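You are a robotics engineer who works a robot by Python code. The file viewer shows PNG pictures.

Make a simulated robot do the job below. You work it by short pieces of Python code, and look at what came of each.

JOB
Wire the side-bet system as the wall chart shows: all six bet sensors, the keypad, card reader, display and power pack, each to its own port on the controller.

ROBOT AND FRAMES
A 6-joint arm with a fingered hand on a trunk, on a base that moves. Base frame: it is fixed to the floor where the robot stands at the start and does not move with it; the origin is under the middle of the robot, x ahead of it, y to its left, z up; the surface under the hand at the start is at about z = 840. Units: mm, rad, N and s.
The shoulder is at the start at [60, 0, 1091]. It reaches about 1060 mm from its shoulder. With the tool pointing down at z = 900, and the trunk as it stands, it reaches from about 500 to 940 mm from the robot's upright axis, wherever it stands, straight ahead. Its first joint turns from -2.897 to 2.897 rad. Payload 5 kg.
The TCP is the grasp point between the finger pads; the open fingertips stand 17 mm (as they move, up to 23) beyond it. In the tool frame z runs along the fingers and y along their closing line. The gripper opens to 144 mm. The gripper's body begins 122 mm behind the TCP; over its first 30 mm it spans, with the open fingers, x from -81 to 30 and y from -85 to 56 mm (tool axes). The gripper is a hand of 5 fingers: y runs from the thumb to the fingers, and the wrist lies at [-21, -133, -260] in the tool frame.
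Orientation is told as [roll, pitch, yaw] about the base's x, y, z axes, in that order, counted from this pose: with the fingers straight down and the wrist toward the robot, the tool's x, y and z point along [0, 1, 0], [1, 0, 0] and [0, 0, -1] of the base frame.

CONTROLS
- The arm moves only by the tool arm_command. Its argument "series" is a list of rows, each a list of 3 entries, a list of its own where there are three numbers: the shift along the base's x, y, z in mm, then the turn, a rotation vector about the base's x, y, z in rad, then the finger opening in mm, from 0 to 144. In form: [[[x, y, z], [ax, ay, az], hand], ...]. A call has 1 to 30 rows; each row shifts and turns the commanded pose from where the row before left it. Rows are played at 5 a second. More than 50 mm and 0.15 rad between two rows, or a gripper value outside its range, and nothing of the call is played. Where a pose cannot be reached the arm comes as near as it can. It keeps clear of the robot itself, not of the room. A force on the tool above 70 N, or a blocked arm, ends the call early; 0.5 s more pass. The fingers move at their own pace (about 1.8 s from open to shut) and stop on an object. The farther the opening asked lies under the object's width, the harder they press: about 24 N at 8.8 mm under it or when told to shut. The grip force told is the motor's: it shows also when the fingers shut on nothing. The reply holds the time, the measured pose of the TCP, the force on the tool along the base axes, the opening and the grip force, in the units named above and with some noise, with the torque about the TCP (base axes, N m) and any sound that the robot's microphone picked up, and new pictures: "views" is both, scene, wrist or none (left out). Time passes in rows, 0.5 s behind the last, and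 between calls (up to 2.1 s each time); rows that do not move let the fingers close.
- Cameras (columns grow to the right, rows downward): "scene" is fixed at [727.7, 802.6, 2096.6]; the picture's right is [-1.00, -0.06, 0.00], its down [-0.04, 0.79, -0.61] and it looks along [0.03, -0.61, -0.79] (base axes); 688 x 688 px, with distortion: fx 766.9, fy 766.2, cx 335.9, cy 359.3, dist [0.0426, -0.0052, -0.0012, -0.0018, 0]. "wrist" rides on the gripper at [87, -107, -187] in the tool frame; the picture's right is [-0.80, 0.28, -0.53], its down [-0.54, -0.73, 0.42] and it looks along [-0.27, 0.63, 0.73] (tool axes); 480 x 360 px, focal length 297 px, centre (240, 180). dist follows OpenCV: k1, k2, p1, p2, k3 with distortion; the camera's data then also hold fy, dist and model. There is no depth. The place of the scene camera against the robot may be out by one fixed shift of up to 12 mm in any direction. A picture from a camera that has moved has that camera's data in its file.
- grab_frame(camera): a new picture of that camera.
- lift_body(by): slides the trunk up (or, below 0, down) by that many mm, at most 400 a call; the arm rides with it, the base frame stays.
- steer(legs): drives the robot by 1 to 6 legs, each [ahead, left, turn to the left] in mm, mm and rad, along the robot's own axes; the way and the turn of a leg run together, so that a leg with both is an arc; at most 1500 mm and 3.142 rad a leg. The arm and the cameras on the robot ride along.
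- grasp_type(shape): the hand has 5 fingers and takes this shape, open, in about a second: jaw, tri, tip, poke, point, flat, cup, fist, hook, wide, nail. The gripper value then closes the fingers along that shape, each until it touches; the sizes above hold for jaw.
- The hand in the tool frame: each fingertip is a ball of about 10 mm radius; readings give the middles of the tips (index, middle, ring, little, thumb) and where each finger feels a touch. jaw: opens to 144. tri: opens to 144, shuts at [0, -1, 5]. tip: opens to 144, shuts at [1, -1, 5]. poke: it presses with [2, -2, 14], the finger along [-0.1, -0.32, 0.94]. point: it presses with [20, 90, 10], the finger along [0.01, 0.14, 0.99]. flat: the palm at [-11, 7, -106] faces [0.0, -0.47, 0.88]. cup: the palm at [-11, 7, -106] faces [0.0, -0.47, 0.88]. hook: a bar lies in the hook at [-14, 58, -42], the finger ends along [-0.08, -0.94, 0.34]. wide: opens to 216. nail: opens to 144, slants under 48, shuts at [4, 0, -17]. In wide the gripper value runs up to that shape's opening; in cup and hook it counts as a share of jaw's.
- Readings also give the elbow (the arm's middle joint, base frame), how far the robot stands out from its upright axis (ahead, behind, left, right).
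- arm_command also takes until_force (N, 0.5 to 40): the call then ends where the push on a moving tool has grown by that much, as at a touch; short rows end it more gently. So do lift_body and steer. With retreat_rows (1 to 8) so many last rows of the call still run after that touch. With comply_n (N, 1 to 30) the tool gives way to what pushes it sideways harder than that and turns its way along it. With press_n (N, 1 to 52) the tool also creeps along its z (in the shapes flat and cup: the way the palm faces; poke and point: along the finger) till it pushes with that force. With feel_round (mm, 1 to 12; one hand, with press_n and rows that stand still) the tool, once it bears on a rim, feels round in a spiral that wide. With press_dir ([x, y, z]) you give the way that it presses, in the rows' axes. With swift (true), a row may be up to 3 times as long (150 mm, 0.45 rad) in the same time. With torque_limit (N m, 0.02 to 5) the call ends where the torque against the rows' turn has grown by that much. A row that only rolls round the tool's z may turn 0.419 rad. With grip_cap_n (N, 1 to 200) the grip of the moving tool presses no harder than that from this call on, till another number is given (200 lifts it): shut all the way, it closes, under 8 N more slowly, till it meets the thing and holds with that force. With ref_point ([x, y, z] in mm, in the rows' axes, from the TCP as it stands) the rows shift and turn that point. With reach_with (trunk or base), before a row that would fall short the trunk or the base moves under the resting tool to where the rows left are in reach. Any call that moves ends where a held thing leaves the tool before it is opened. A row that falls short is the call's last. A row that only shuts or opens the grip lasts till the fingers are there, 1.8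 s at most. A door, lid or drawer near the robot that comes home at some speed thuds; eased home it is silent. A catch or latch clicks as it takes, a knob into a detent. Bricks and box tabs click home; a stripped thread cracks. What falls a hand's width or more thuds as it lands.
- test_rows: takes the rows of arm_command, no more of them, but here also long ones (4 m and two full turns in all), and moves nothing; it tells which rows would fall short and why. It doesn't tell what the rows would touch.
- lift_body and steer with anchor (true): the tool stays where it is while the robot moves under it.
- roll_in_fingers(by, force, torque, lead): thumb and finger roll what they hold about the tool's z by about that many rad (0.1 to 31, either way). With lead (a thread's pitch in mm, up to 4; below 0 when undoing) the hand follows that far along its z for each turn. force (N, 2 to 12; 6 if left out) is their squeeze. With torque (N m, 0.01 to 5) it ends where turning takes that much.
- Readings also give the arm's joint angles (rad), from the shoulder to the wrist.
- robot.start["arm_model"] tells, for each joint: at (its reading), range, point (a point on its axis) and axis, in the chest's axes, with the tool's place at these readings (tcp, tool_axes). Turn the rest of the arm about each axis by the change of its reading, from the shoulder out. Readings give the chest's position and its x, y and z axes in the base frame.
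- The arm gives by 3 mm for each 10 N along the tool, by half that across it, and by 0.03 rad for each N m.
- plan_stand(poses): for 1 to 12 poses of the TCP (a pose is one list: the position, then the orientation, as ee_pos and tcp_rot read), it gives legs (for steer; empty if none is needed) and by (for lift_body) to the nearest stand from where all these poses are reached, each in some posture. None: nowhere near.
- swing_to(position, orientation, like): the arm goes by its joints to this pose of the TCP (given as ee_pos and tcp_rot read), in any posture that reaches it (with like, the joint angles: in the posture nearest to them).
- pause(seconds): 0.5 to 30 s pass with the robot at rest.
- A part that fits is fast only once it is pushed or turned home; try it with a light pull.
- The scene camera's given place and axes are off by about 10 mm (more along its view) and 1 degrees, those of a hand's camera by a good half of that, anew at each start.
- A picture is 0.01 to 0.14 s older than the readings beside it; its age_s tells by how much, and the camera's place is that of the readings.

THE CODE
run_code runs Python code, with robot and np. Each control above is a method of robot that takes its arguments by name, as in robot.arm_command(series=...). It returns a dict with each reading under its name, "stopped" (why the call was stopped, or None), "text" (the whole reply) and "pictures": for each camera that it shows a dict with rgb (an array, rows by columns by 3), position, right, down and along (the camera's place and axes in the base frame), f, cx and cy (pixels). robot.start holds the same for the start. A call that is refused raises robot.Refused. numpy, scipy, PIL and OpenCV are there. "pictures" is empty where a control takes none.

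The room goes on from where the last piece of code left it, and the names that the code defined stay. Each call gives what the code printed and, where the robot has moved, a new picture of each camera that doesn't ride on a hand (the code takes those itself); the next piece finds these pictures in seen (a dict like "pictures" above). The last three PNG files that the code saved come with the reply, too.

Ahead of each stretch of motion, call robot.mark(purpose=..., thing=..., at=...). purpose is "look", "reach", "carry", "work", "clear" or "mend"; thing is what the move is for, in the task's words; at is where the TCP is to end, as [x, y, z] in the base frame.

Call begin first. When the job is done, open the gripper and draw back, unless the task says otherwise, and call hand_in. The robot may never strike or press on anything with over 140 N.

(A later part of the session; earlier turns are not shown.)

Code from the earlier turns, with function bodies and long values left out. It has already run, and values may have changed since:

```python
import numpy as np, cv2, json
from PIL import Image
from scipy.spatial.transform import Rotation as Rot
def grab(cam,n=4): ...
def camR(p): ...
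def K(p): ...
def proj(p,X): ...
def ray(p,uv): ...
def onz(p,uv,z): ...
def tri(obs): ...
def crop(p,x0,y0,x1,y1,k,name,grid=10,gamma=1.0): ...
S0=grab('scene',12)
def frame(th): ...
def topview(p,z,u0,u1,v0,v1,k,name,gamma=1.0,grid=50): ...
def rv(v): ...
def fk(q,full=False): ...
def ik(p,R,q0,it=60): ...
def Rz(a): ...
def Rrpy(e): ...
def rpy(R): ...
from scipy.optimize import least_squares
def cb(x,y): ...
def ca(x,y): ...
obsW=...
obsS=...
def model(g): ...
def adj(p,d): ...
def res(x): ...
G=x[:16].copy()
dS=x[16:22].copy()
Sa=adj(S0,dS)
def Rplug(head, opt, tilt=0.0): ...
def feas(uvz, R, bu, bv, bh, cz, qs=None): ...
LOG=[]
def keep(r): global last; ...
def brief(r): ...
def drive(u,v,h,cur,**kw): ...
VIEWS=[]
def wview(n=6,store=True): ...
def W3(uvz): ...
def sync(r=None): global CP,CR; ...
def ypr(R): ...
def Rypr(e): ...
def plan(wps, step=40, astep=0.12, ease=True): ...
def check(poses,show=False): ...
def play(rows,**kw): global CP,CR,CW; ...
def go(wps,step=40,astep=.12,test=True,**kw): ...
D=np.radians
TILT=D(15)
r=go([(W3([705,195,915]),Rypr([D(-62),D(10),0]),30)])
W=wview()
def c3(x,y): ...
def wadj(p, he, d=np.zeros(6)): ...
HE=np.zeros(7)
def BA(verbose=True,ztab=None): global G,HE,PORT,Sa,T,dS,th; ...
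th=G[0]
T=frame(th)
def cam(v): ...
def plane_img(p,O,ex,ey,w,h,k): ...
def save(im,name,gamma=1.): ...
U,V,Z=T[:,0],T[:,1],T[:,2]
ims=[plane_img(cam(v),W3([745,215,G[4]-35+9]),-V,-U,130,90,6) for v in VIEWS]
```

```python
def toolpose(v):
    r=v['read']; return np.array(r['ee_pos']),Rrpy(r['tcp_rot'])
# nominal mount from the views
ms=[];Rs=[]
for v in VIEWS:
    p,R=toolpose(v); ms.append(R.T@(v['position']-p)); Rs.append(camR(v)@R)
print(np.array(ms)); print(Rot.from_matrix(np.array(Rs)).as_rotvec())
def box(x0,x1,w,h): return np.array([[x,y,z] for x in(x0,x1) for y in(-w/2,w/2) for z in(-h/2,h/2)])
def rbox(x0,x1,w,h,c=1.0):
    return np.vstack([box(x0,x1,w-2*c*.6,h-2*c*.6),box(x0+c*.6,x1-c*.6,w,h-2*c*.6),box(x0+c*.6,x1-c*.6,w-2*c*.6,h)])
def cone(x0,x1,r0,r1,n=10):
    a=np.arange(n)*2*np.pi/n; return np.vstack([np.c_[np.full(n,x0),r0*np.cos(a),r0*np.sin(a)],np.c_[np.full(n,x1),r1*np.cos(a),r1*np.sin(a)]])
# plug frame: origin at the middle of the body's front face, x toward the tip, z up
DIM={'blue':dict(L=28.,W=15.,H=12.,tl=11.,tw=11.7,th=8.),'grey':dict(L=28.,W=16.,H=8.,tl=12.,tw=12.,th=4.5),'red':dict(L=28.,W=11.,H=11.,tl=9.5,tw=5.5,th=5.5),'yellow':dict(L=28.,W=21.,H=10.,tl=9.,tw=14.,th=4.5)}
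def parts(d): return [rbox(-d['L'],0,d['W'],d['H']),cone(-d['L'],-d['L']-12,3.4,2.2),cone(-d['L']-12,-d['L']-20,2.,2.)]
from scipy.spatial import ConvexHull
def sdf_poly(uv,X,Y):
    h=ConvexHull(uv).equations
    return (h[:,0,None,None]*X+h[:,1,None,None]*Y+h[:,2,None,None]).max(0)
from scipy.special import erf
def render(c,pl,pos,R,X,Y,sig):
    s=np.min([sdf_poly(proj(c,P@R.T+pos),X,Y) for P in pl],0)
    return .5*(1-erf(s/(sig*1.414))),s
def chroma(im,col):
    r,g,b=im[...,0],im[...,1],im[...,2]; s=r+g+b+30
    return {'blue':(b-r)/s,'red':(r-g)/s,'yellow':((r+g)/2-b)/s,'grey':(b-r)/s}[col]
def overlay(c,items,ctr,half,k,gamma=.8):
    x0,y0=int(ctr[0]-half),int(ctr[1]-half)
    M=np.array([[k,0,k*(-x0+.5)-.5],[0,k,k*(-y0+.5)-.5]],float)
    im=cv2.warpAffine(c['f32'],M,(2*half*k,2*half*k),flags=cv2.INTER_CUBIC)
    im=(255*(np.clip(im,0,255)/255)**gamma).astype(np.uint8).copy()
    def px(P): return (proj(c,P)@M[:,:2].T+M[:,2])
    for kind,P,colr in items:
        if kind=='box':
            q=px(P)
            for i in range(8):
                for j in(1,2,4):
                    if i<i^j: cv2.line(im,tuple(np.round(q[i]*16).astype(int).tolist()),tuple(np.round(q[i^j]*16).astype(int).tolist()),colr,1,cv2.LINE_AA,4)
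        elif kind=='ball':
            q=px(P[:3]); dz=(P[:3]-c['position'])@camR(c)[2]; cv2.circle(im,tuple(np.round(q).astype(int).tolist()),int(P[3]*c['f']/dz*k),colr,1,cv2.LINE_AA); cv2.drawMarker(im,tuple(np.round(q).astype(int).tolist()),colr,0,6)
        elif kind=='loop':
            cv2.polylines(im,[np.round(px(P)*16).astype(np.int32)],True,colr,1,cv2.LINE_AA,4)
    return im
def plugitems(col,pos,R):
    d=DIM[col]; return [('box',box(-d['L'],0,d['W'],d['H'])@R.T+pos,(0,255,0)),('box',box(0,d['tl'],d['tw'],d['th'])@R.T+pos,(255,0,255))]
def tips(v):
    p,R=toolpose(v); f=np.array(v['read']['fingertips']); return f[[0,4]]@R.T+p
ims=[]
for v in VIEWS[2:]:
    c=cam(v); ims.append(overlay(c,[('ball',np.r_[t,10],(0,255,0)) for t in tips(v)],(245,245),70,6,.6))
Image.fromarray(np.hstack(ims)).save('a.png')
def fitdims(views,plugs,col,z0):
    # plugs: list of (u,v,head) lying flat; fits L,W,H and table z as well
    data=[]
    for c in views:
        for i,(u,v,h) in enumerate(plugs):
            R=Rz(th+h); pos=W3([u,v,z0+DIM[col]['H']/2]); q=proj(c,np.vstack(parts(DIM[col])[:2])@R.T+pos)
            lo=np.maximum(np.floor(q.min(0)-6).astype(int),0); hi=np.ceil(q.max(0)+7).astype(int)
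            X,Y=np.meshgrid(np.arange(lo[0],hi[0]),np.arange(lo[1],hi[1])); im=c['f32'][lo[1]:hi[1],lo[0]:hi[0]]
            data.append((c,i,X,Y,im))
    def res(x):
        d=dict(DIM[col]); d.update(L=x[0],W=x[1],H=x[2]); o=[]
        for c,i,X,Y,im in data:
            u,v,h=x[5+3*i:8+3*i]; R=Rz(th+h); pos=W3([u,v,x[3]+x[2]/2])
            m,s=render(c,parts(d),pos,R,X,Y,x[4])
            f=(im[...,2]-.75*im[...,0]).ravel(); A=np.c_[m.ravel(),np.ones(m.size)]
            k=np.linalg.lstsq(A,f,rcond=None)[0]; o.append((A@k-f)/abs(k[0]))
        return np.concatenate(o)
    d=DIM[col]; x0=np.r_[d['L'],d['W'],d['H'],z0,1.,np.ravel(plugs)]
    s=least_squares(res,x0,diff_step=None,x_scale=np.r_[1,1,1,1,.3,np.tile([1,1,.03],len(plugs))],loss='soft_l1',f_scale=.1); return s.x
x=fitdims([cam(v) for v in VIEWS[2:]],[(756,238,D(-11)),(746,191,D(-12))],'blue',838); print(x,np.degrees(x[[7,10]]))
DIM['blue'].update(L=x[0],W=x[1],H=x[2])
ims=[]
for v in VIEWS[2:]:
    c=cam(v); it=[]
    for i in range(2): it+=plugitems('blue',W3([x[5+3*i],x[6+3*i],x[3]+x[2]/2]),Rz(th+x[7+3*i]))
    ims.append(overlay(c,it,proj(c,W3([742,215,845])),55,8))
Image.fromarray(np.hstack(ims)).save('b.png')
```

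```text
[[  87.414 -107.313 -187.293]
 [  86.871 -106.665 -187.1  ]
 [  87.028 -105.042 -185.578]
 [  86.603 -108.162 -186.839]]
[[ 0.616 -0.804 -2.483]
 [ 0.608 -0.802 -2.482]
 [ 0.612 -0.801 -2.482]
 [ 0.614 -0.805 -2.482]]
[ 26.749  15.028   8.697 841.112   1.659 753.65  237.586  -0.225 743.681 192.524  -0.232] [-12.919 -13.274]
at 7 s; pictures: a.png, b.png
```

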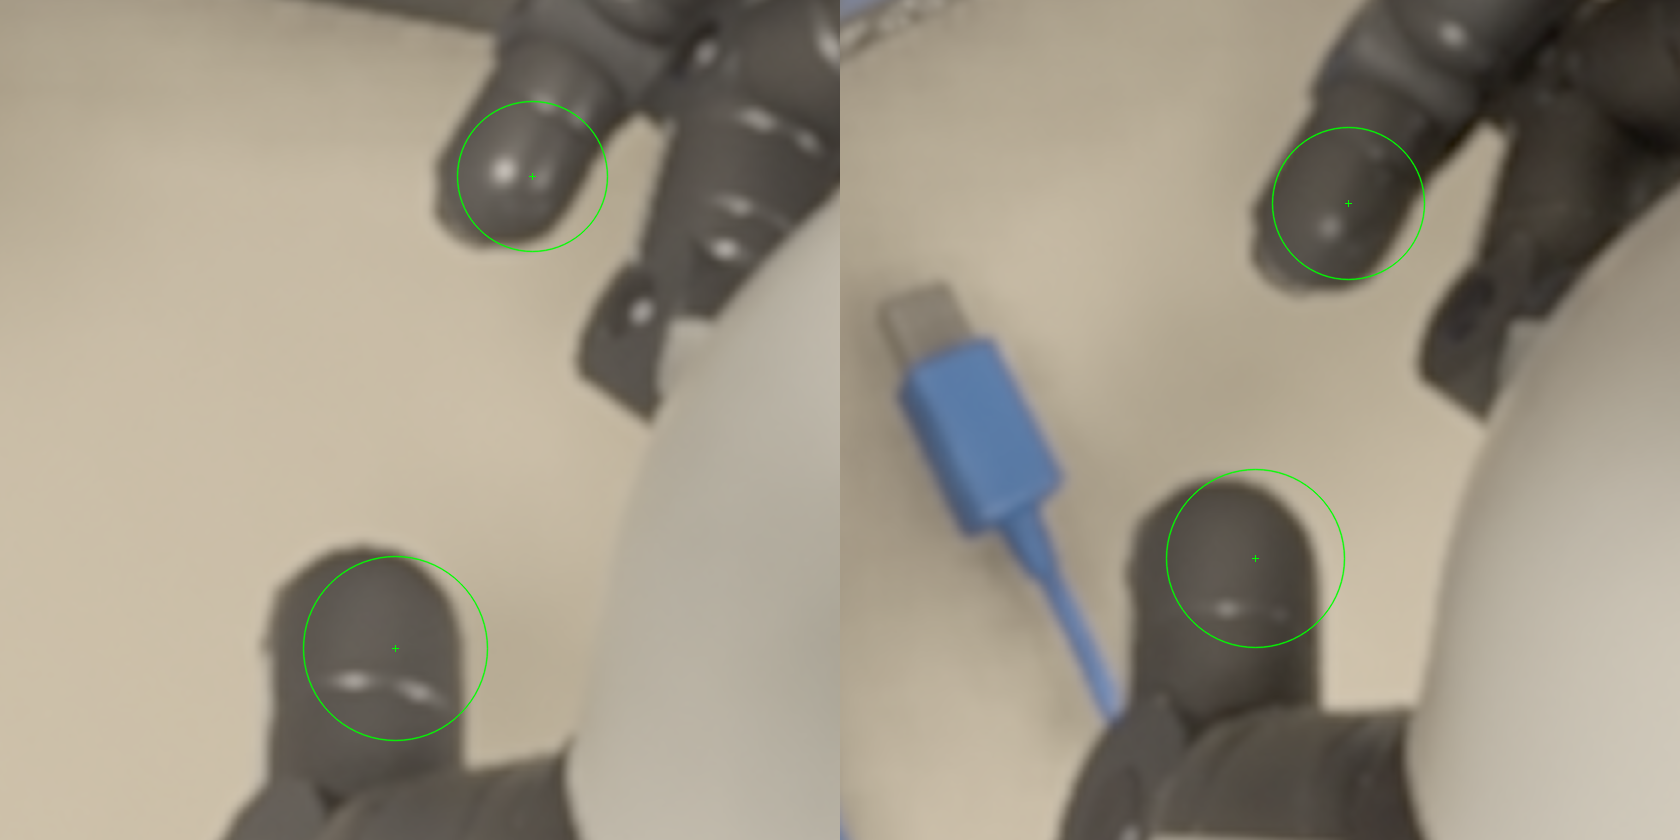

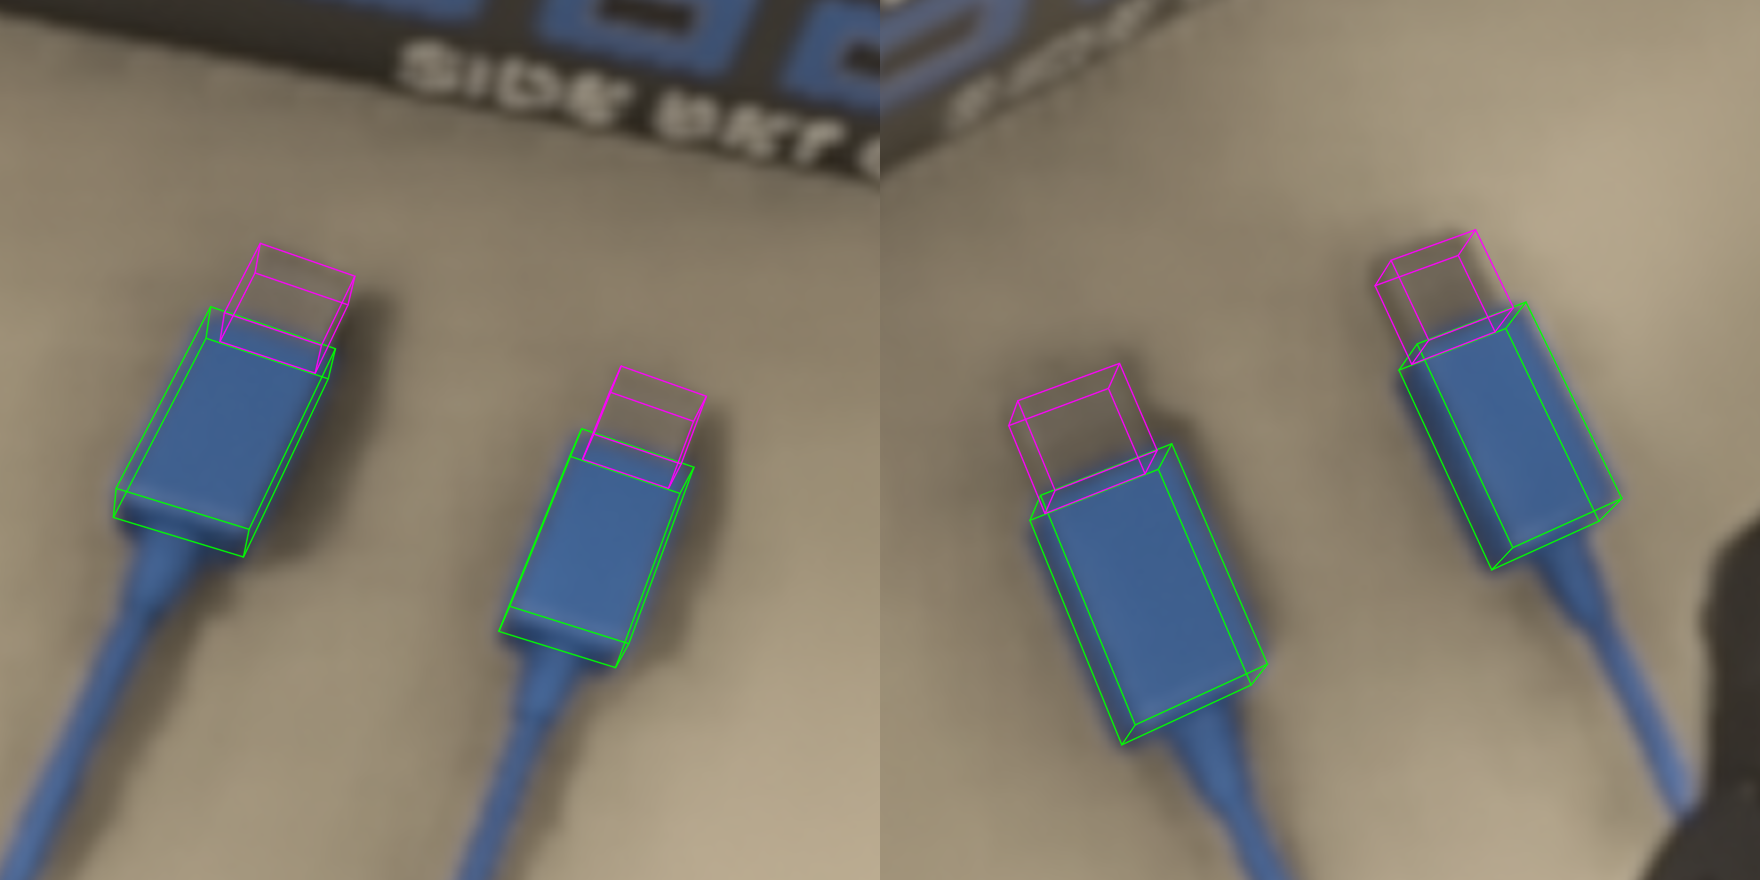

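```python
MP=np.array([87.,-107.,-187.]); MR=Rot.from_matrix(np.array(Rs)).mean().as_matrix()
def toolpose(v):
    R=camR(v).T@MR; return v['position']-R@MP,R
PIN=np.array([3.3,-.4,-17.2])
def tcp_for(pt,R,loc=None): return np.array(pt)-R@(PIN if loc is None else loc)
hd=D(-13); Rg=Rplug(hd,'A',TILT)
gp=W3([753.6-20*np.cos(hd),237.6-20*np.sin(hd),875])
r=go([(tcp_for(gp,Rg),Rg,27)]); print(r['fingertips'],r['joint angles'])
W=wview(); crop(W,0,0,480,360,3,'a.png',20,.8)
print(toolpose(W)[0]@T,CP@T,Rot.from_matrix(toolpose(W)[1]@CR.T).as_rotvec())
```

```text
t 9.8 uvz [734.3 243.8 858.6] rot [0.264, -0.001, -2.151] F(uvz) [ 0.3 -0.5  0.2] w 27.9 g 0.1 stop None
[[3.3, 24.4, -16.0], [-11.8, -4.6, -67.6], [-35.2, -10.3, -77.9], [-52.2, -11.9, -87.1], [2.8, -26.0, -18.3]] [-0.398, 0.719, 0.0, 1.529, -1.124, 1.45, 2.229]
[736.379 242.998 858.526] [735.254 241.425 857.532] [-0.002 -0.002  0.008]
at 10 s; pictures: scene, a.png
```

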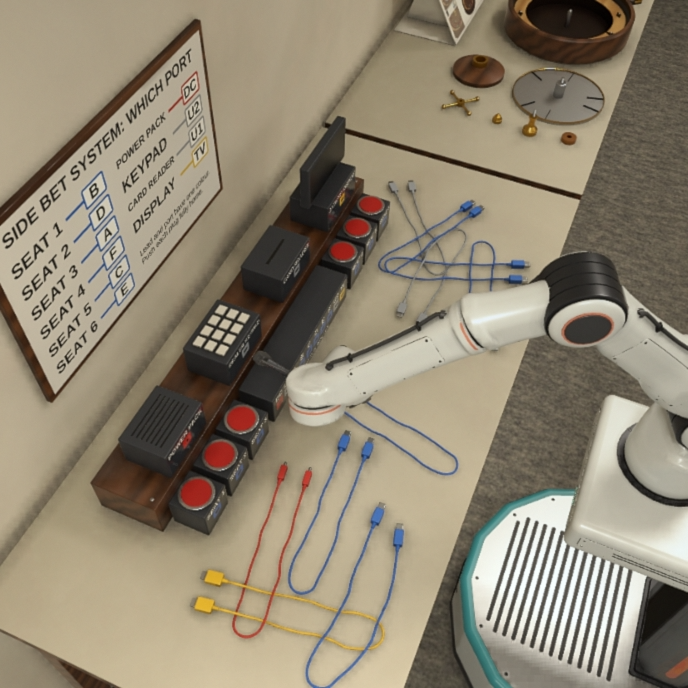

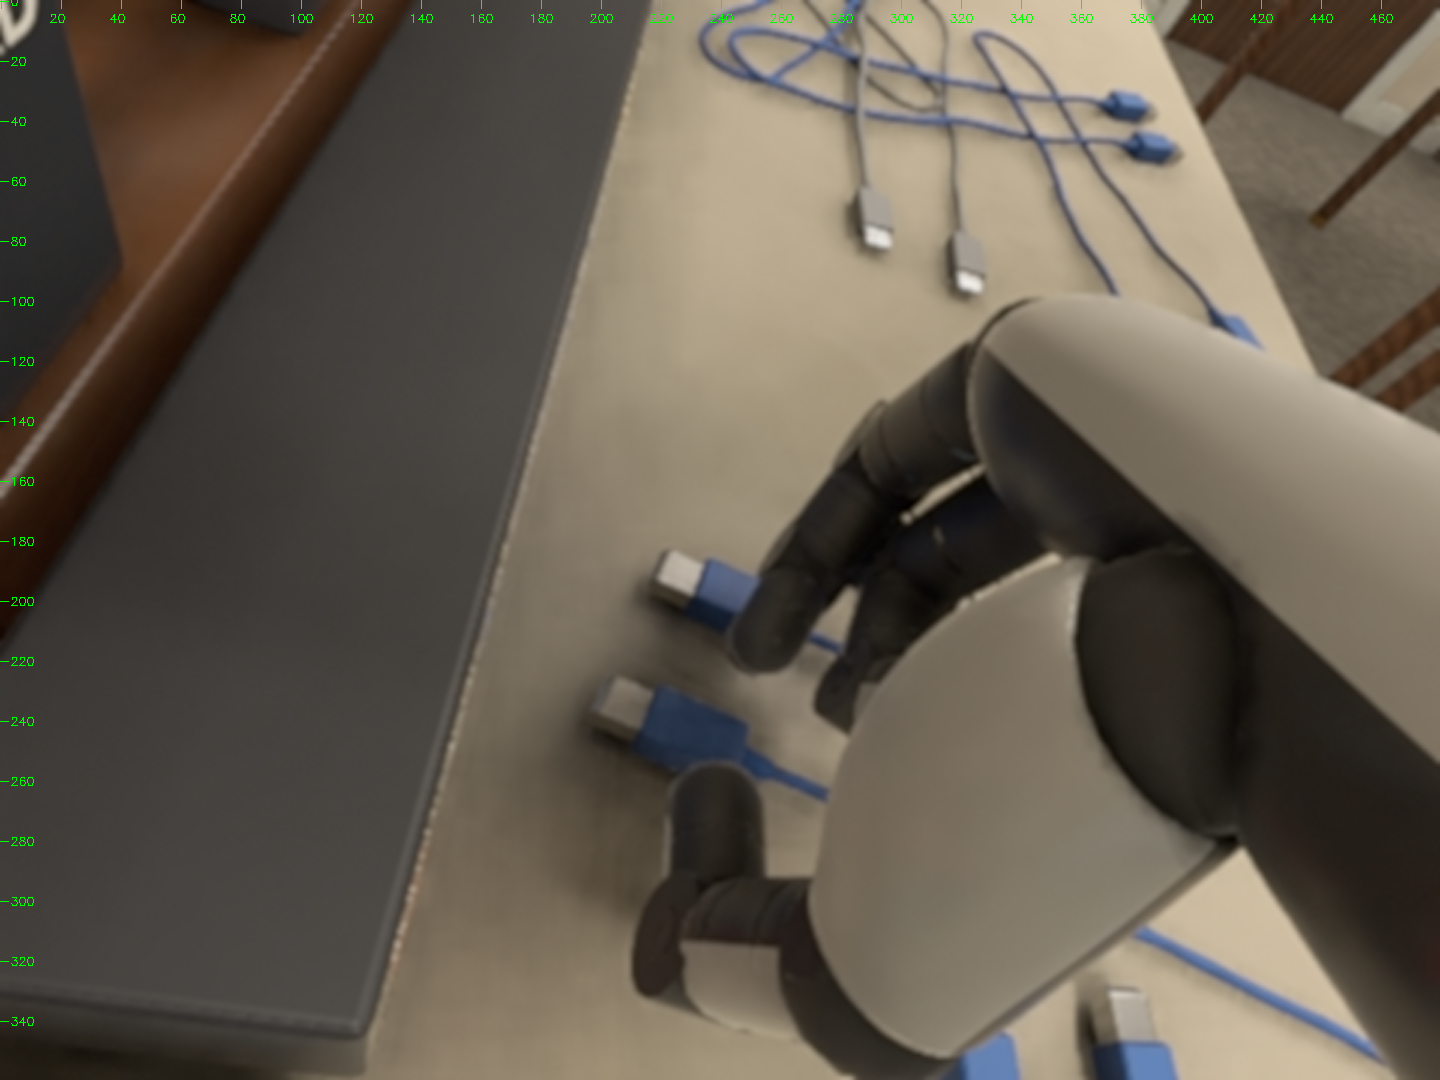

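```python
def faces(d):
    B=box(-d['L'],0,d['W'],d['H']); return B
def feat(im,col):
    r,g,b=im[...,0],im[...,1],im[...,2]
    if col=='blue': return b-.72*r
    if col=='red': return r-1.12*g
    if col=='yellow': return .5*(r+g)-1.33*b
    return b-.72*r
def soft(s,sig): return .5*(1-erf(s/(sig*1.414)))
def layers(c,d,pos,R,X,Y,sig):
    pr=lambda P: proj(c,P@R.T+pos)
    pl=parts(d); sb=sdf_poly(pr(pl[0]),X,Y); sr=np.minimum(sdf_poly(pr(pl[1]),X,Y),sdf_poly(pr(pl[2]),X,Y))
    top=np.array([[x,y,d['H']/2] for x in(-d['L']+.4,-.4) for y in(-d['W']/2+.4,d['W']/2-.4)])
    if (R[:,2]@(c['position']-pos))<0: top[:,2]*=-1
    st=sdf_poly(pr(top),X,Y)
    mb=soft(sb,sig); mt=soft(st,sig); ma=soft(np.minimum(sb,sr),sig)
    return mt,mb-mt,ma-mb
def fingermask(c,X,Y,grow=2.):
    # fixed outline of the hand in the wrist picture plus the two distal fingers at the opening read
    if 'dist' in c: return np.zeros(X.shape,bool)
    m=np.zeros((360,480),np.uint8)
    cv2.fillPoly(m,[np.array([(480,140),(380,97),(345,95),(322,108),(292,131),(264,176),(276,200),(268,236),(279,246),(268,288),(222,288),(207,308),(207,335),(260,360),(330,360),(412,283),(460,360),(480,360)])],1)
    out=m[np.clip(Y,0,359),np.clip(X,0,479)]>0
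    p,R=toolpose(c['raw']); f=np.array(c['read']['fingertips'])
    for t,ext,rad in((f[0],np.array([-1,24,-16.]),9.8),(f[4],np.array([0,-24,-8.]),10.3)):
        a,b=proj(c,np.array([t,t+ext])@R.T+p); dz=(R@t+p-c['position'])@camR(c)[2]; rr=rad*c['f']/dz+grow
        e=b-a; s=np.clip(((X-a[0])*e[0]+(Y-a[1])*e[1])/(e@e),0,1); out|=np.hypot(X-a[0]-s*e[0],Y-a[1]-s*e[1])<rr
    return out
def cam(v):
    c=wadj(v,HE,v.get('d',np.zeros(6))); c['raw']=v; return c
def patch(c,col,pos,R,pad=6):
    q=proj(c,np.vstack(parts(DIM[col])[:2])@R.T+pos); h,w=c['f32'].shape[:2]
    lo=np.maximum(np.floor(q.min(0)-pad).astype(int),0); hi=np.minimum(np.ceil(q.max(0)+pad+1).astype(int),[w,h])
    X,Y=np.meshgrid(np.arange(lo[0],hi[0]),np.arange(lo[1],hi[1])); im=c['f32'][lo[1]:hi[1],lo[0]:hi[0]]
    ok=~fingermask(c,X,Y); return X,Y,feat(im,col),ok
def pres(c,d,pos,R,pt,sig,sh=(0,0),ret=False):
    X,Y,f,ok=pt; L=layers(c,d,pos,R,X-sh[0],Y-sh[1],sig)
    A=np.stack([l[ok] for l in L]+[np.ones(ok.sum())],1); f=f[ok]
    # weak prior: sides 0.7, relief 0.85 of the top's colour
    Pm=np.array([[-.72,1,0,0],[-.85,0,1,0]])*1.0
    k=np.linalg.lstsq(np.r_[A,Pm],np.r_[f,0,0],rcond=None)[0]
    if ret: return k
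    return np.r_[A@k-f,Pm@k]/max(abs(k[0]),5)
def fit_dims(cs,plugs,col,z0,useview):
    data=[(c,i,patch(c,col,W3([u,v,z0]),Rz(th+h))) for j,c in enumerate(cs) for i,(u,v,h) in enumerate(plugs) if useview(j,i)]
    n=len(plugs)
    def res(x):
        d=dict(DIM[col]); d.update(L=x[0],W=x[1],H=x[2]); o=[]
        for j,(c,i,pt) in enumerate(data):
            u,v,_=plugs[i]; o.append(pres(c,d,W3([u,v,z0]),Rz(th+x[4+i]),pt,x[3],x[4+n+2*j:6+n+2*j]))
        return np.concatenate(o)
    d=DIM[col]; x0=np.r_[d['L'],d['W'],11,1.4,[p[2] for p in plugs],np.zeros(2*len(data))]
    s=least_squares(res,x0,x_scale=np.r_[1,1,1,.3,[.03]*n,np.ones(2*len(data))],loss='soft_l1',f_scale=.1); x=s.x
    obs=[(c,i,proj(c,W3([plugs[i][0],plugs[i][1],z0])-Rz(th+x[4+i])[:,0]*x[0]/2)+x[4+n+2*j:6+n+2*j]) for j,(c,i,pt) in enumerate(data)]
    return x,obs
pl=[(753.6,237.6,D(-13)),(743.7,192.5,D(-13))]
x,obs=fit_dims([cam(v) for v in VIEWS],pl,'blue',845.5,lambda j,i:True); print(x[:4],np.degrees(x[4:6]),x[6:])
DIM['blue'].update(L=x[0],W=x[1],H=x[2])
for c,i,uv in obs: c['raw'].setdefault('tie',{})['b1'+'ab'[i]]=uv
ims=[overlay(cam(v),[('ball',np.r_[t,10],(0,255,0)) for t in tips(v)],(245,245),70,6,.6) for v in VIEWS[3:]]
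Image.fromarray(np.hstack(ims)).save('a.png')
```

```text
[27.114 14.956 11.044  1.476] [-12.749 -12.502] [-0.153  0.693 -0.196  0.689 -0.211  0.636 -0.293  0.576 -0.212  0.436 -0.611  0.551 -0.213  0.168 -0.574  0.358 -2.706 -2.233 -2.99  -2.589]
at 10 s; pictures: a.png
```

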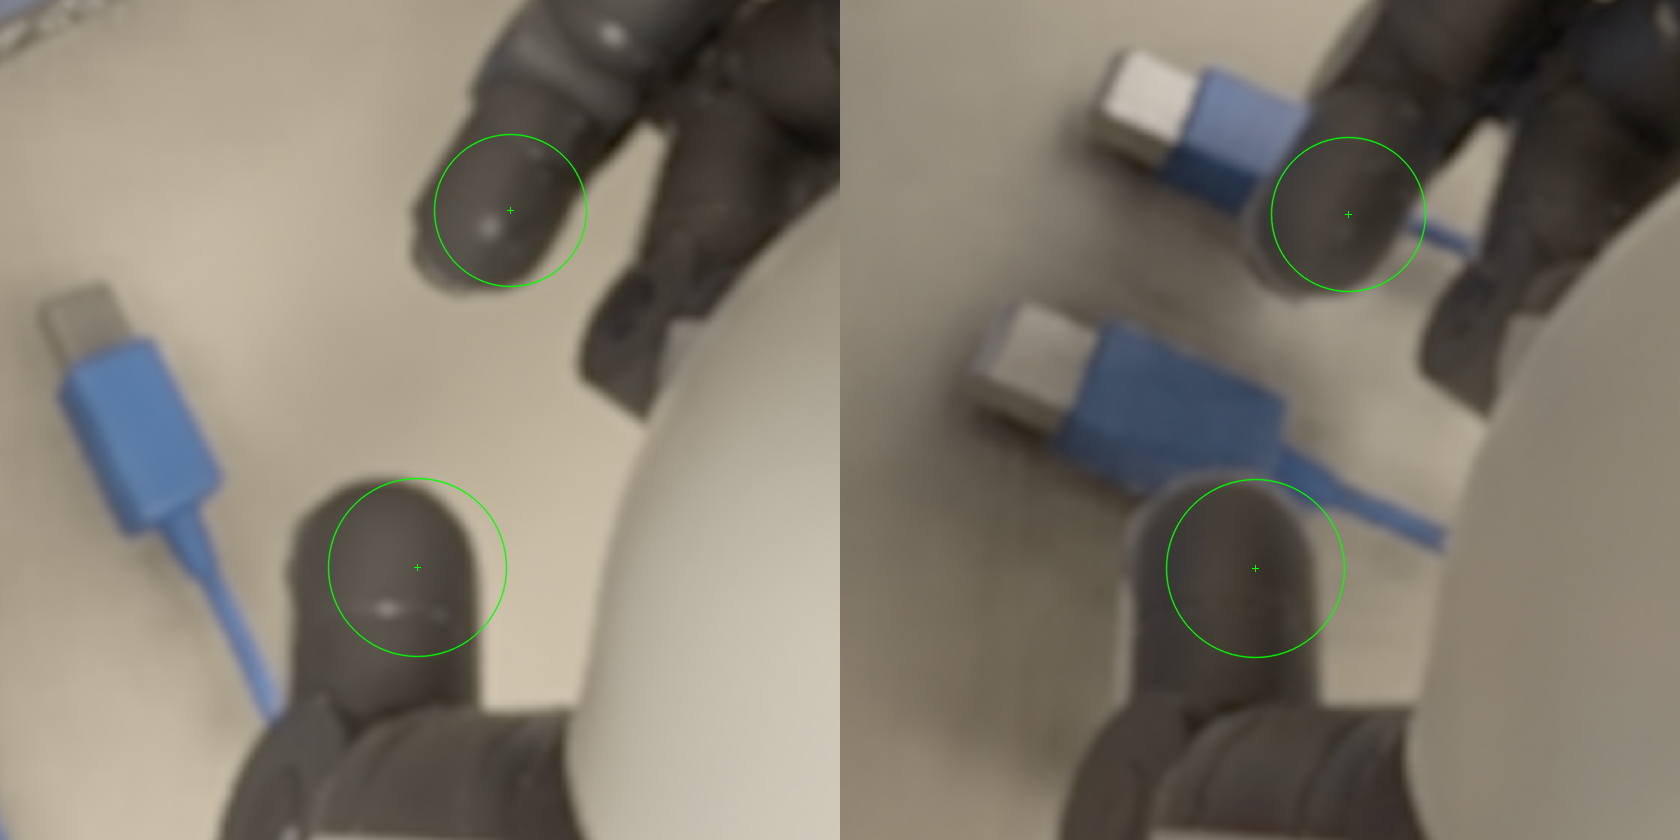

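```python
ZT=840.
def fit_shift(c,col,u,v,h,sig=None):
    d=DIM[col]; z=ZT+d['H']/2; pos=W3([u,v,z]); pt=patch(c,col,pos,Rz(th+h),8)
    s=least_squares(lambda x:pres(c,d,pos,Rz(th+x[2]),pt,sig or(1.0 if 'dist' in c else 1.45),x[:2]),[0,0,h],x_scale=[1,1,.03],loss='soft_l1',f_scale=.1)
    return proj(c,pos-Rz(th+s.x[2])[:,0]*d['L']/2)+s.x[:2],s.x
def fit_flat(cs,col,u,v,h,pad=8):
    d=DIM[col]; z=ZT+d['H']/2
    for it in range(2):
        pts=[patch(c,col,W3([u,v,z]),Rz(th+h),pad) for c in cs]
        s=least_squares(lambda x:np.concatenate([pres(c,d,W3([x[0],x[1],z]),Rz(th+x[2]),pt,(1.0 if 'dist' in c else 1.45)*(1.8 if it==0 else 1)) for c,pt in zip(cs,pts)]),[u,v,h],x_scale=[1,1,.03],loss='soft_l1',f_scale=.1); u,v,h=s.x; pad=6
    return s.x
Sa=adj(S0,dS)
def seed(c,col,ctr_px,head):
    d=DIM[col]; X=onz(c,ctr_px,ZT+d['H']/2)[0]@T; return X[0]+np.cos(head)*d['L']/2,X[1]+np.sin(head)*d['L']/2,head
seeds={'b1a':((803,993),-13),'b1b':((838,953),-13),'b2a':((860,1105),-87),'b2b':((918,1122),-87),'b3a':((945,1290),-90),'b3b':((996,1343),-76),'b4a':((1148,843),95),'b4b':((1237,850),103),'b5a':((1290,698),-167),'b5b':((1296,660),-167),'b6a':((1188,528),-112),'b6b':((1168,515),-112)}
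S2=adj(grab('scene',6),dS); PL={}; tieS={}
for k,(px,h) in seeds.items():
    c=Sa if k!='b6b' else S2
    PL[k]=fit_flat([c],'blue',*seed(c,'blue',np.array(px)/2.5-.5,D(h))); tieS[k]=fit_shift(c,'blue',*PL[k])[0]
    print(k,PL[k][:2],np.degrees(PL[k][2]))
for j,ks in [(0,['b2a','b2b','b4a','b4b']),(1,['b4a']),(4,['b5a','b5b'])]:
    for k in ks:
        uv,x=fit_shift(cam(VIEWS[j]),'blue',*PL[k]); VIEWS[j]['tie'][k]=uv; print(j,k,x)
TIPOBS=[(np.array([2.8,-26,-18.3]),np.array([175+388/6-.5,175+569/6-.5])),(np.array([3.3,25.1,-15.8]),np.array([175+486/6-.5,175+218/6-.5])),(np.array([3.3,24.0,-16]),np.array([175+484/6-.5,175+224/6-.5]))]
EXTRA=[]
def BA(verbose=True):
    global G,dS,HE,th,T,Sa,PORT,ZT,TIE,U,V,Z
    vs=[v for v in VIEWS if v.get('obs') or v.get('tie')]; tk=sorted({k for v in vs for k in v.get('tie',{})}); n=30+6*len(vs)
    nom=dict(position=MP,right=MR[0],down=MR[1],along=MR[2],f=297.2,cx=240.,cy=180.)
    def res(x):
        P=model(x[:16]); s=adj(S0,x[16:22]); he=x[22:29]; o=[]
        for i,k in enumerate(tk): P[k]=np.r_[x[n+2*i:n+2+2*i],x[29]+5.5]
        o.append(((proj(s,np.array([P[k] for k in obsS]))-np.array(list(obsS.values())))/.4).ravel())
        ks=[k for k in tk if k in tieS]; o.append(((proj(s,np.array([P[k] for k in ks]))-np.array([tieS[k] for k in ks]))/.25).ravel())
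        for i,v in enumerate(vs):
            d=x[30+6*i:36+6*i]; w=wadj(v,he,d); ob={**v.get('obs',{}),**v.get('tie',{})}; ks=list(ob)
            o.append(((proj(w,np.array([P[k] for k in ks]))-np.array([ob[k] for k in ks]))/.35).ravel())
            o+=[d[:3]/.25,d[3:]/.0008]
        w=wadj(nom,he)
        for X,uv in TIPOBS: o.append((proj(w,X)-uv)/1.5)
        for f in EXTRA: o.append(np.atleast_1d(f(x)))
        o+=[x[16:19]/12,x[19:22]/.015,he[:3]/4,he[3:6]/.007,[he[6]/.001],[(x[29]-840)/5]]
        return np.concatenate(o)
    t0=[TIE[k] if k in TIE else (W3(list(PL[k][:2])+[0])-Rz(th+PL[k][2])[:,0]*13.5)[:2] for k in tk]
    x0=np.r_[G,dS,HE,ZT,np.concatenate([v.get('d',np.zeros(6)) for v in vs]),np.ravel(t0)]
    sol=least_squares(res,x0,x_scale='jac',loss='soft_l1',f_scale=2); x=sol.x
    sd=np.sqrt(np.diag(np.linalg.inv(sol.jac.T@sol.jac)))
    G=x[:16].copy(); dS=x[16:22].copy(); HE=x[22:29].copy(); ZT=x[29]; Sa=adj(S0,dS); PORT=model(G); th=G[0]; T=frame(th); U,V,Z=T.T
    for i,k in enumerate(tk): TIE[k]=x[n+2*i:n+2+2*i]
    for i,v in enumerate(vs): v['d']=x[30+6*i:36+6*i]
    if verbose:
        print('th',np.degrees(G[0]),'G',G[1:],'ZT',ZT,sd[29],'\nsd',sd[:16],'\ndS',dS,'\nHE',HE[:3],HE[3:]*1000,'sd',sd[22:25],sd[25:29]*1000,'rms',np.sqrt(np.mean(sol.fun**2)))
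        for v in vs[-6:]: print(v['d'][:3],v['d'][3:]*1000)
        w=wadj(nom,HE); print([proj(w,X)-uv for X,uv in TIPOBS])
    return sol
TIE={}
sol=BA()
for k in('b1a','b1b'):
    PL[k]=fit_flat([cam(v) for v in VIEWS[2:]],'blue',*PL[k]); print(k,PL[k][:2],np.degrees(PL[k][2]), fit_flat([cam(VIEWS[-1])],'blue',*PL[k]))
p,R=toolpose(W); print('pinch',(p+R@PIN)@T)
```

```text
b1a [752.435 239.32 ] -11.582617235486149
b1b [742.224 194.477] -11.664062249299525
b2a [660.343 304.084] -85.60959369713896
b2b [614.163 300.812] -85.42664626379208
b3a [547.151 416.101] -89.31849323802254
b3b [502.313 439.343] -74.77067875504487
b4a [538.489   0.823] 98.18622133125375
b4b [468.158 -20.303] 108.45457651370815
b5a [ 466.978 -218.1  ] -159.94220977602626
b5b [ 474.557 -264.139] -159.2915902588461
b6a [ 618.542 -393.718] -115.66398588312369
b6b [ 642.468 -403.059] -118.96614563601031
0 b2a [ 0.39   1.442 -1.531]
0 b2b [ 0.564  1.217 -1.519]
0 b4a [1.028 1.305 1.712]
0 b4b [1.952 1.65  1.887]
1 b4a [1.369 0.151 1.707]
4 b5a [-2.663 -2.259 -2.808]
4 b5b [-2.85  -1.643 -2.779]
th -20.494791842751614 G [ 799.452  145.857   33.052  873.03   874.22   229.921   79.974  879.352  958.592  475.945  265.896   46.124 -181.799   34.691  911.154] ZT 840.5564189807657 1.457720579999377 
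sd [0.003 0.538 2.368 0.082 1.495 1.572 0.503 0.331 0.657 1.581 2.785 2.472 2.327 2.603 0.325 1.569] 
dS [ -7.288 -13.913 -16.658   0.011   0.015  -0.002] 
HE [-0.695 -2.564 -1.395] [-4.351  4.437 -4.266  0.034] sd [0.667 0.809 1.612] [1.696 1.548 2.35  0.966] rms 0.702941336862852
[-0.036  0.11  -0.102] [1.05  0.502 0.399]
[-0.011 -0.172  0.003] [-1.39   0.066 -0.305]
[-0.167  0.122  0.11 ] [-0.055  0.303  0.183]
[ 0.476 -0.312  0.022] [-0.245 -1.     0.594]
[-0.141  0.228 -0.028] [ 0.394  0.389 -1.029]
[array([-0.197,  0.89 ]), array([-0.08 , -0.275]), array([ 0.047, -0.244])]
b1a [753.591 232.788] -12.800514334068085 [753.541 232.857  -0.225]
b1b [743.768 187.744] -12.71502830935943 [743.899 187.39   -0.205]
pinch [735.995 241.24  875.99 ]
at 10 s; pictures: none, as the robot has not moved
```

```python
def here():
    global CP,CR
    p=robot.grab_frame(camera='wrist')['pictures']['wrist']; CP,CR=toolpose(p); return CP,CR
here()
u,v,hd=753.55,232.8,D(-12.8); Rg=Rplug(hd,'A',TILT); dg=20.5
g2=np.array([u-dg*np.cos(hd),v-dg*np.sin(hd)])
rows,_=plan([(tcp_for(W3([*g2,864]),Rg),Rg,27)],step=8)
rows+= [[[0,0,-3.],[0,0,0],27]]*7
r=play(rows,until_force=3.); print(r['text'])
W=wview(); p,R=toolpose(W); print('pinch',(p+R@PIN)@T,g2, tips(W)@T)
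c=cam(W); Image.fromarray(overlay(c,[('ball',np.r_[t,10],(0,255,0)) for t in tips(W)]+plugitems('blue',W3([u,v,ZT+5.5]),Rz(th+hd)),(245,235),60,8,.6)).save('a.png')
```

```text
time: 11.7
ee_pos: [771.5, -35.7, 843.4]
tcp_rot: [0.259, -0.002, -2.159]
wrist_force: [0.3, 0.4, 1.2]
torque: [-0.05, 0.07, 0.0]
gripper_width: 27.9
grip_force: 0.1
shape: nail
fingertips: [[3.3, 24.4, -16.0], [-11.8, -4.6, -67.6], [-35.2, -10.3, -77.9], [-52.2, -11.9, -87.1], [2.6, -25.0, -18.2]]
touch: [[0.5, 37.4, -11.0], -, -, -, -]
joint angles: [-0.391, 0.74, 0.0, 1.532, -1.117, 1.428, 2.25]
elbow: [434.1, 112.2, 1327.7]
joints allow a turn about the tool's z of: [1.571, -1.745]
trunk travel left (down, up): [-500.0, 90.0]
robot x, y, heading: [108.5, 121.6, -0.353]
stands out: [754.0, 319.0, 319.0, 319.0]
chest position: [110.5, 122.8, 1091.0]
chest axes: [[0.9378, -0.3471, -0.0013], [0.3471, 0.9378, -0.0011], [0.0016, 0.0006, 1.0]]
stopped in row 6: the force on the tool changed by as much as was asked; the commanded pose now lies on the row's line, as far along as the tool got
pinch [734.436 236.921 860.498] [733.559 237.342] [[729.049 212.711 859.333]
 [739.169 261.079 861.291]]
at 12 s; pictures: scene, a.png
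```

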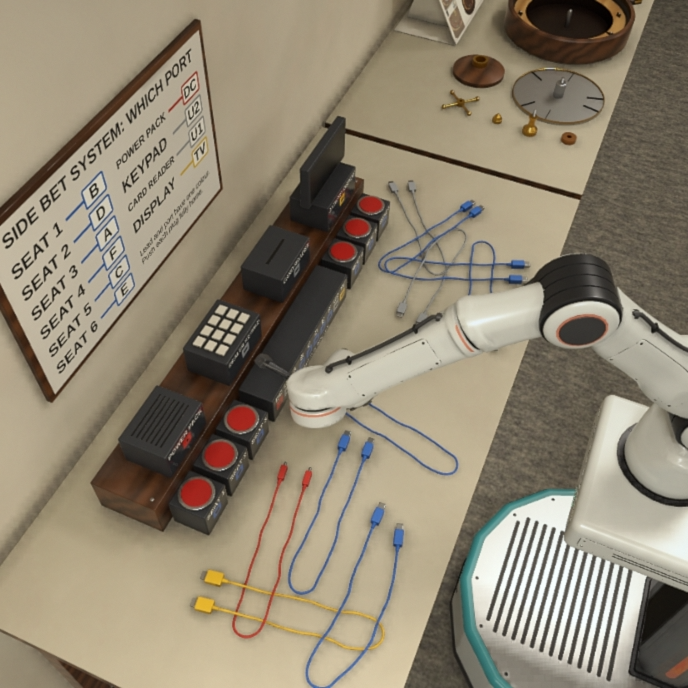

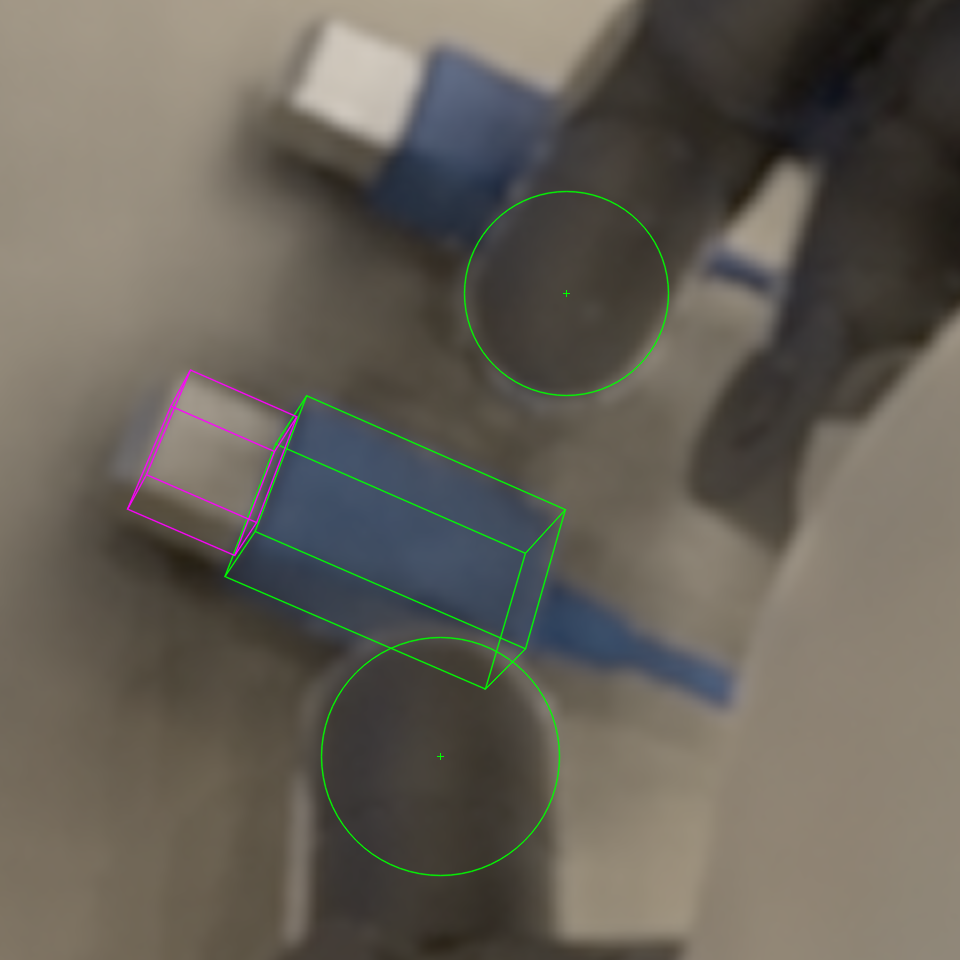

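```python
print(np.array(r['ee_pos'])+Rrpy(r['tcp_rot'])@np.array([.5,37.4,-11]))
robot.mark(purpose="mend",thing="blue lead's plug for seat 3",at=(CP+[0,0,45]).round().tolist())
here(); r=go([(CP+[0,0,45],CR,27)],step=25)
r=keep(robot.grasp_type(shape='tip')); CW=140.; print(r['fingertips'])
robot.mark(purpose="reach",thing="blue lead's plug for seat 3",at=W3([*g2,857]).round().tolist())
here(); r=go([(W3([*g2,880]),Rg,27)],step=3); print(r['text'])
W=wview(); crop(W,0,0,480,360,3,'a.png',20,.7)
c=cam(W); Image.fromarray(overlay(c,[('ball',np.r_[t,10],(0,255,0)) for t in tips(W)]+plugitems('blue',W3([u,v,ZT+5.5]),Rz(th+hd)),(235,240),70,7,.6)).save('b.png')
```

```text
[748.818 -65.502 854.236]
t 13.3 uvz [733.6 237.3 887.1] rot [0.26, 0.001, -2.16] F(uvz) [ 0.3 -0.3  0.1] w 27.4 g 0.0 stop None
[[-0.5, 78.3, 4.8], [-11.8, -4.6, -67.6], [-35.2, -10.3, -77.9], [-52.2, -11.9, -87.1], [0.9, -79.9, 3.5]]
t 15.7 uvz [733.7 234.9 881.3] rot [0.26, 0.001, -2.16] F(uvz) [-0.2  0.8  0. ] w 64.2 g 0.0 stop None
time: 15.7
ee_pos: [769.5, -36.8, 881.3]
tcp_rot: [0.26, 0.001, -2.16]
wrist_force: [0.1, 0.8, 0.0]
torque: [-0.03, 0.02, 0.04]
gripper_width: 64.2
grip_force: 0.0
shape: tip
fingertips: [[-0.2, 39.1, 5.9], [-11.8, -4.6, -67.6], [-35.2, -10.3, -77.9], [-52.2, -11.9, -87.1], [0.2, -43.9, 3.6]]
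joint angles: [-0.389, 0.677, 0.0, 1.534, -1.124, 1.485, 2.187]
elbow: [416.2, 111.9, 1340.6]
joints allow a turn about the tool's z of: [1.745, -1.92]
trunk travel left (down, up): [-500.0, 90.0]
robot x, y, heading: [108.5, 121.6, -0.353]
stands out: [752.0, 319.0, 319.0, 319.0]
chest position: [110.6, 122.7, 1091.0]
chest axes: [[0.9378, -0.3472, -0.0014], [0.3472, 0.9378, -0.001], [0.0016, 0.0004, 1.0]]
at 16 s; pictures: scene, a.png, b.png
```

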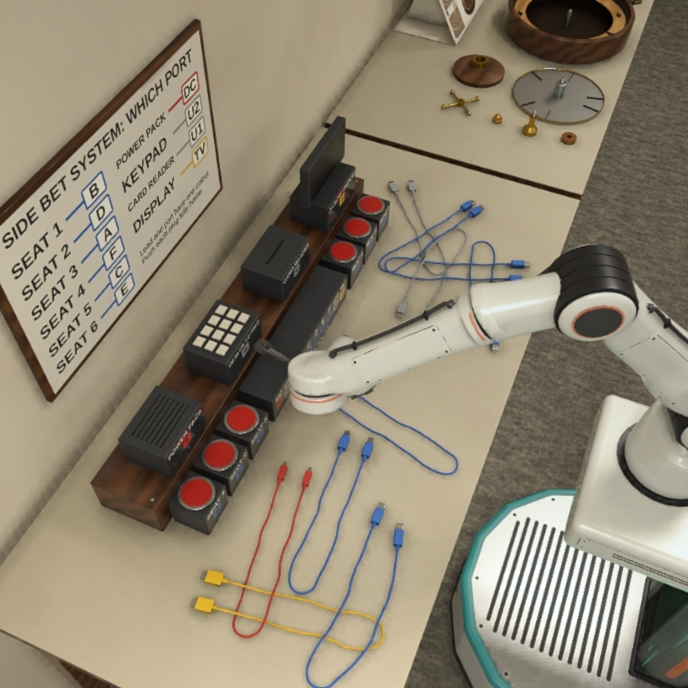

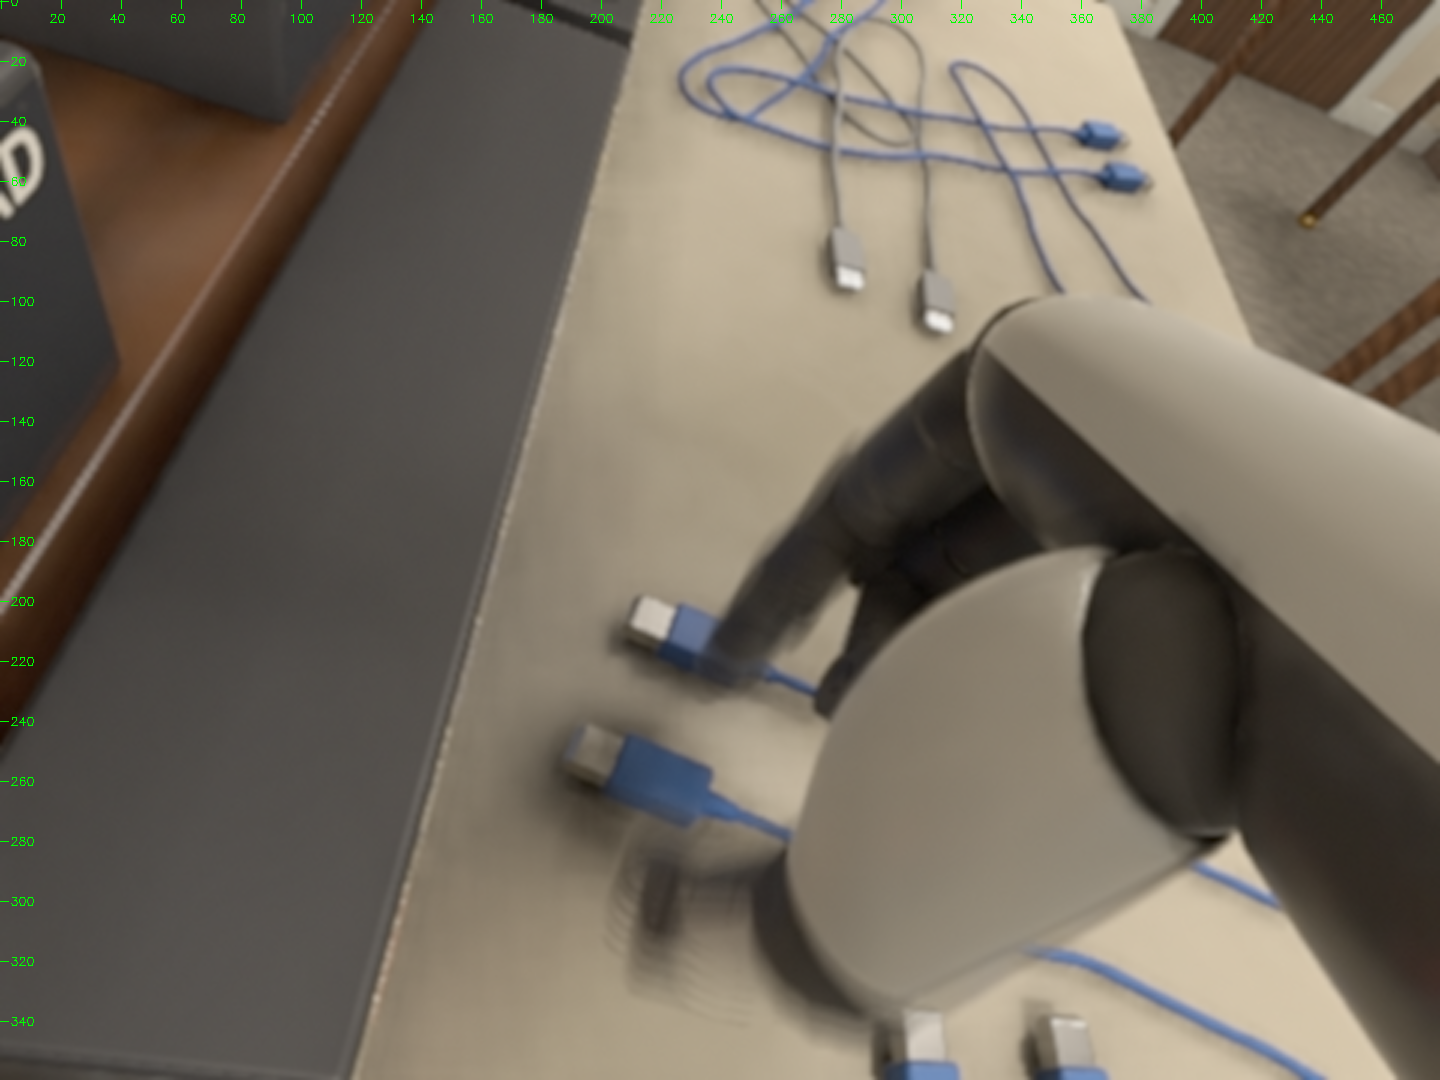

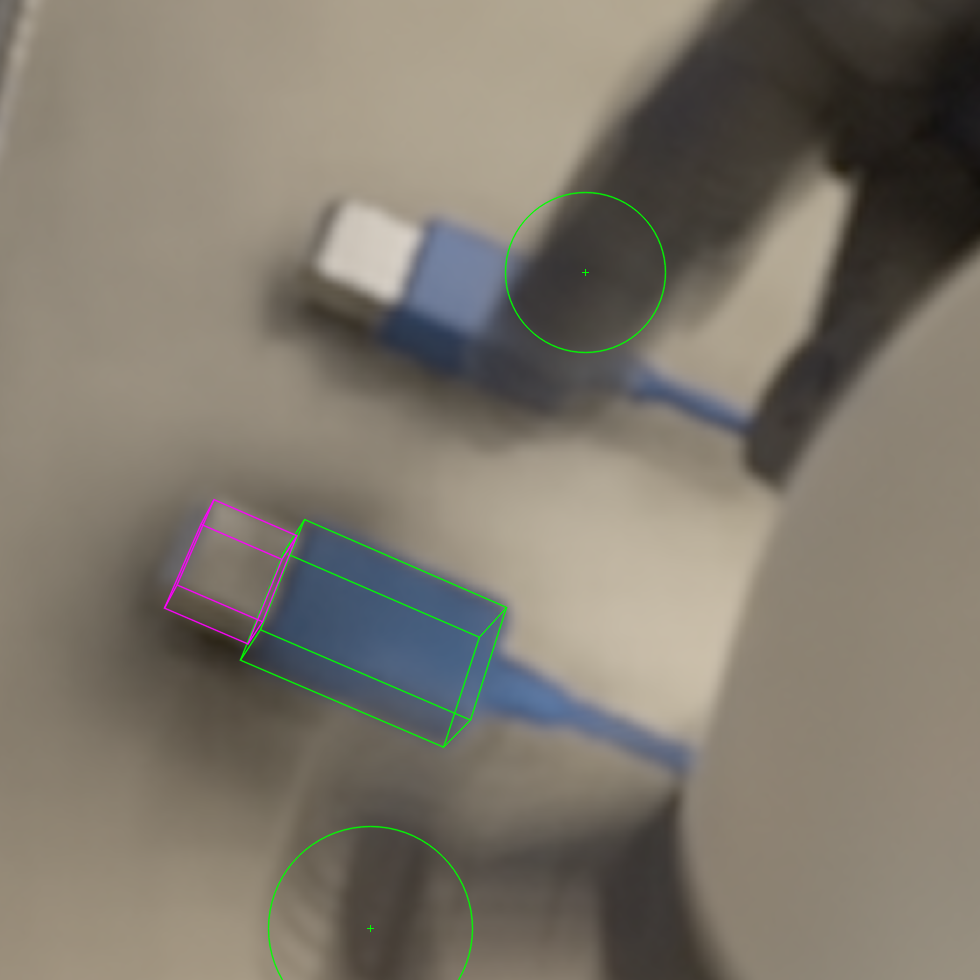

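```python
VIEWS.pop()
W=wview(); p,R=toolpose(W); print(p@T,np.degrees(ypr(R)),CP@T)
for l in LOG[-3:]: print(np.array(l['ee_pos'])@T,l['tcp_rot'])
W['read']['fingertips']=[[0.4,22,5.9],0,0,0,[0.4,-24,3.6]]; W['read']['fingertips'][1:4]=[[0,0,0]]*3
c=cam(W); Image.fromarray(overlay(c,[('ball',np.r_[t,10],(0,255,0)) for t in tips(W)]+plugitems('blue',W3([u,v,ZT+5.5]),Rz(th+hd)),(240,240),90,6,.5)).save('b.png')
print(fit_flat([c],'blue',u,v,hd))
```

```text
[733.316 234.997 880.955] [-103.177   14.742    0.145] [733.559 237.342 880.   ]
[733.564 237.254 887.1  ] [0.26, 0.001, -2.16]
[733.599 237.161 887.   ] [0.26, 0.001, -2.16]
[733.678 234.948 881.3  ] [0.26, 0.001, -2.16]
[751.819 232.819  -0.197]
at 16 s; pictures: b.png
```

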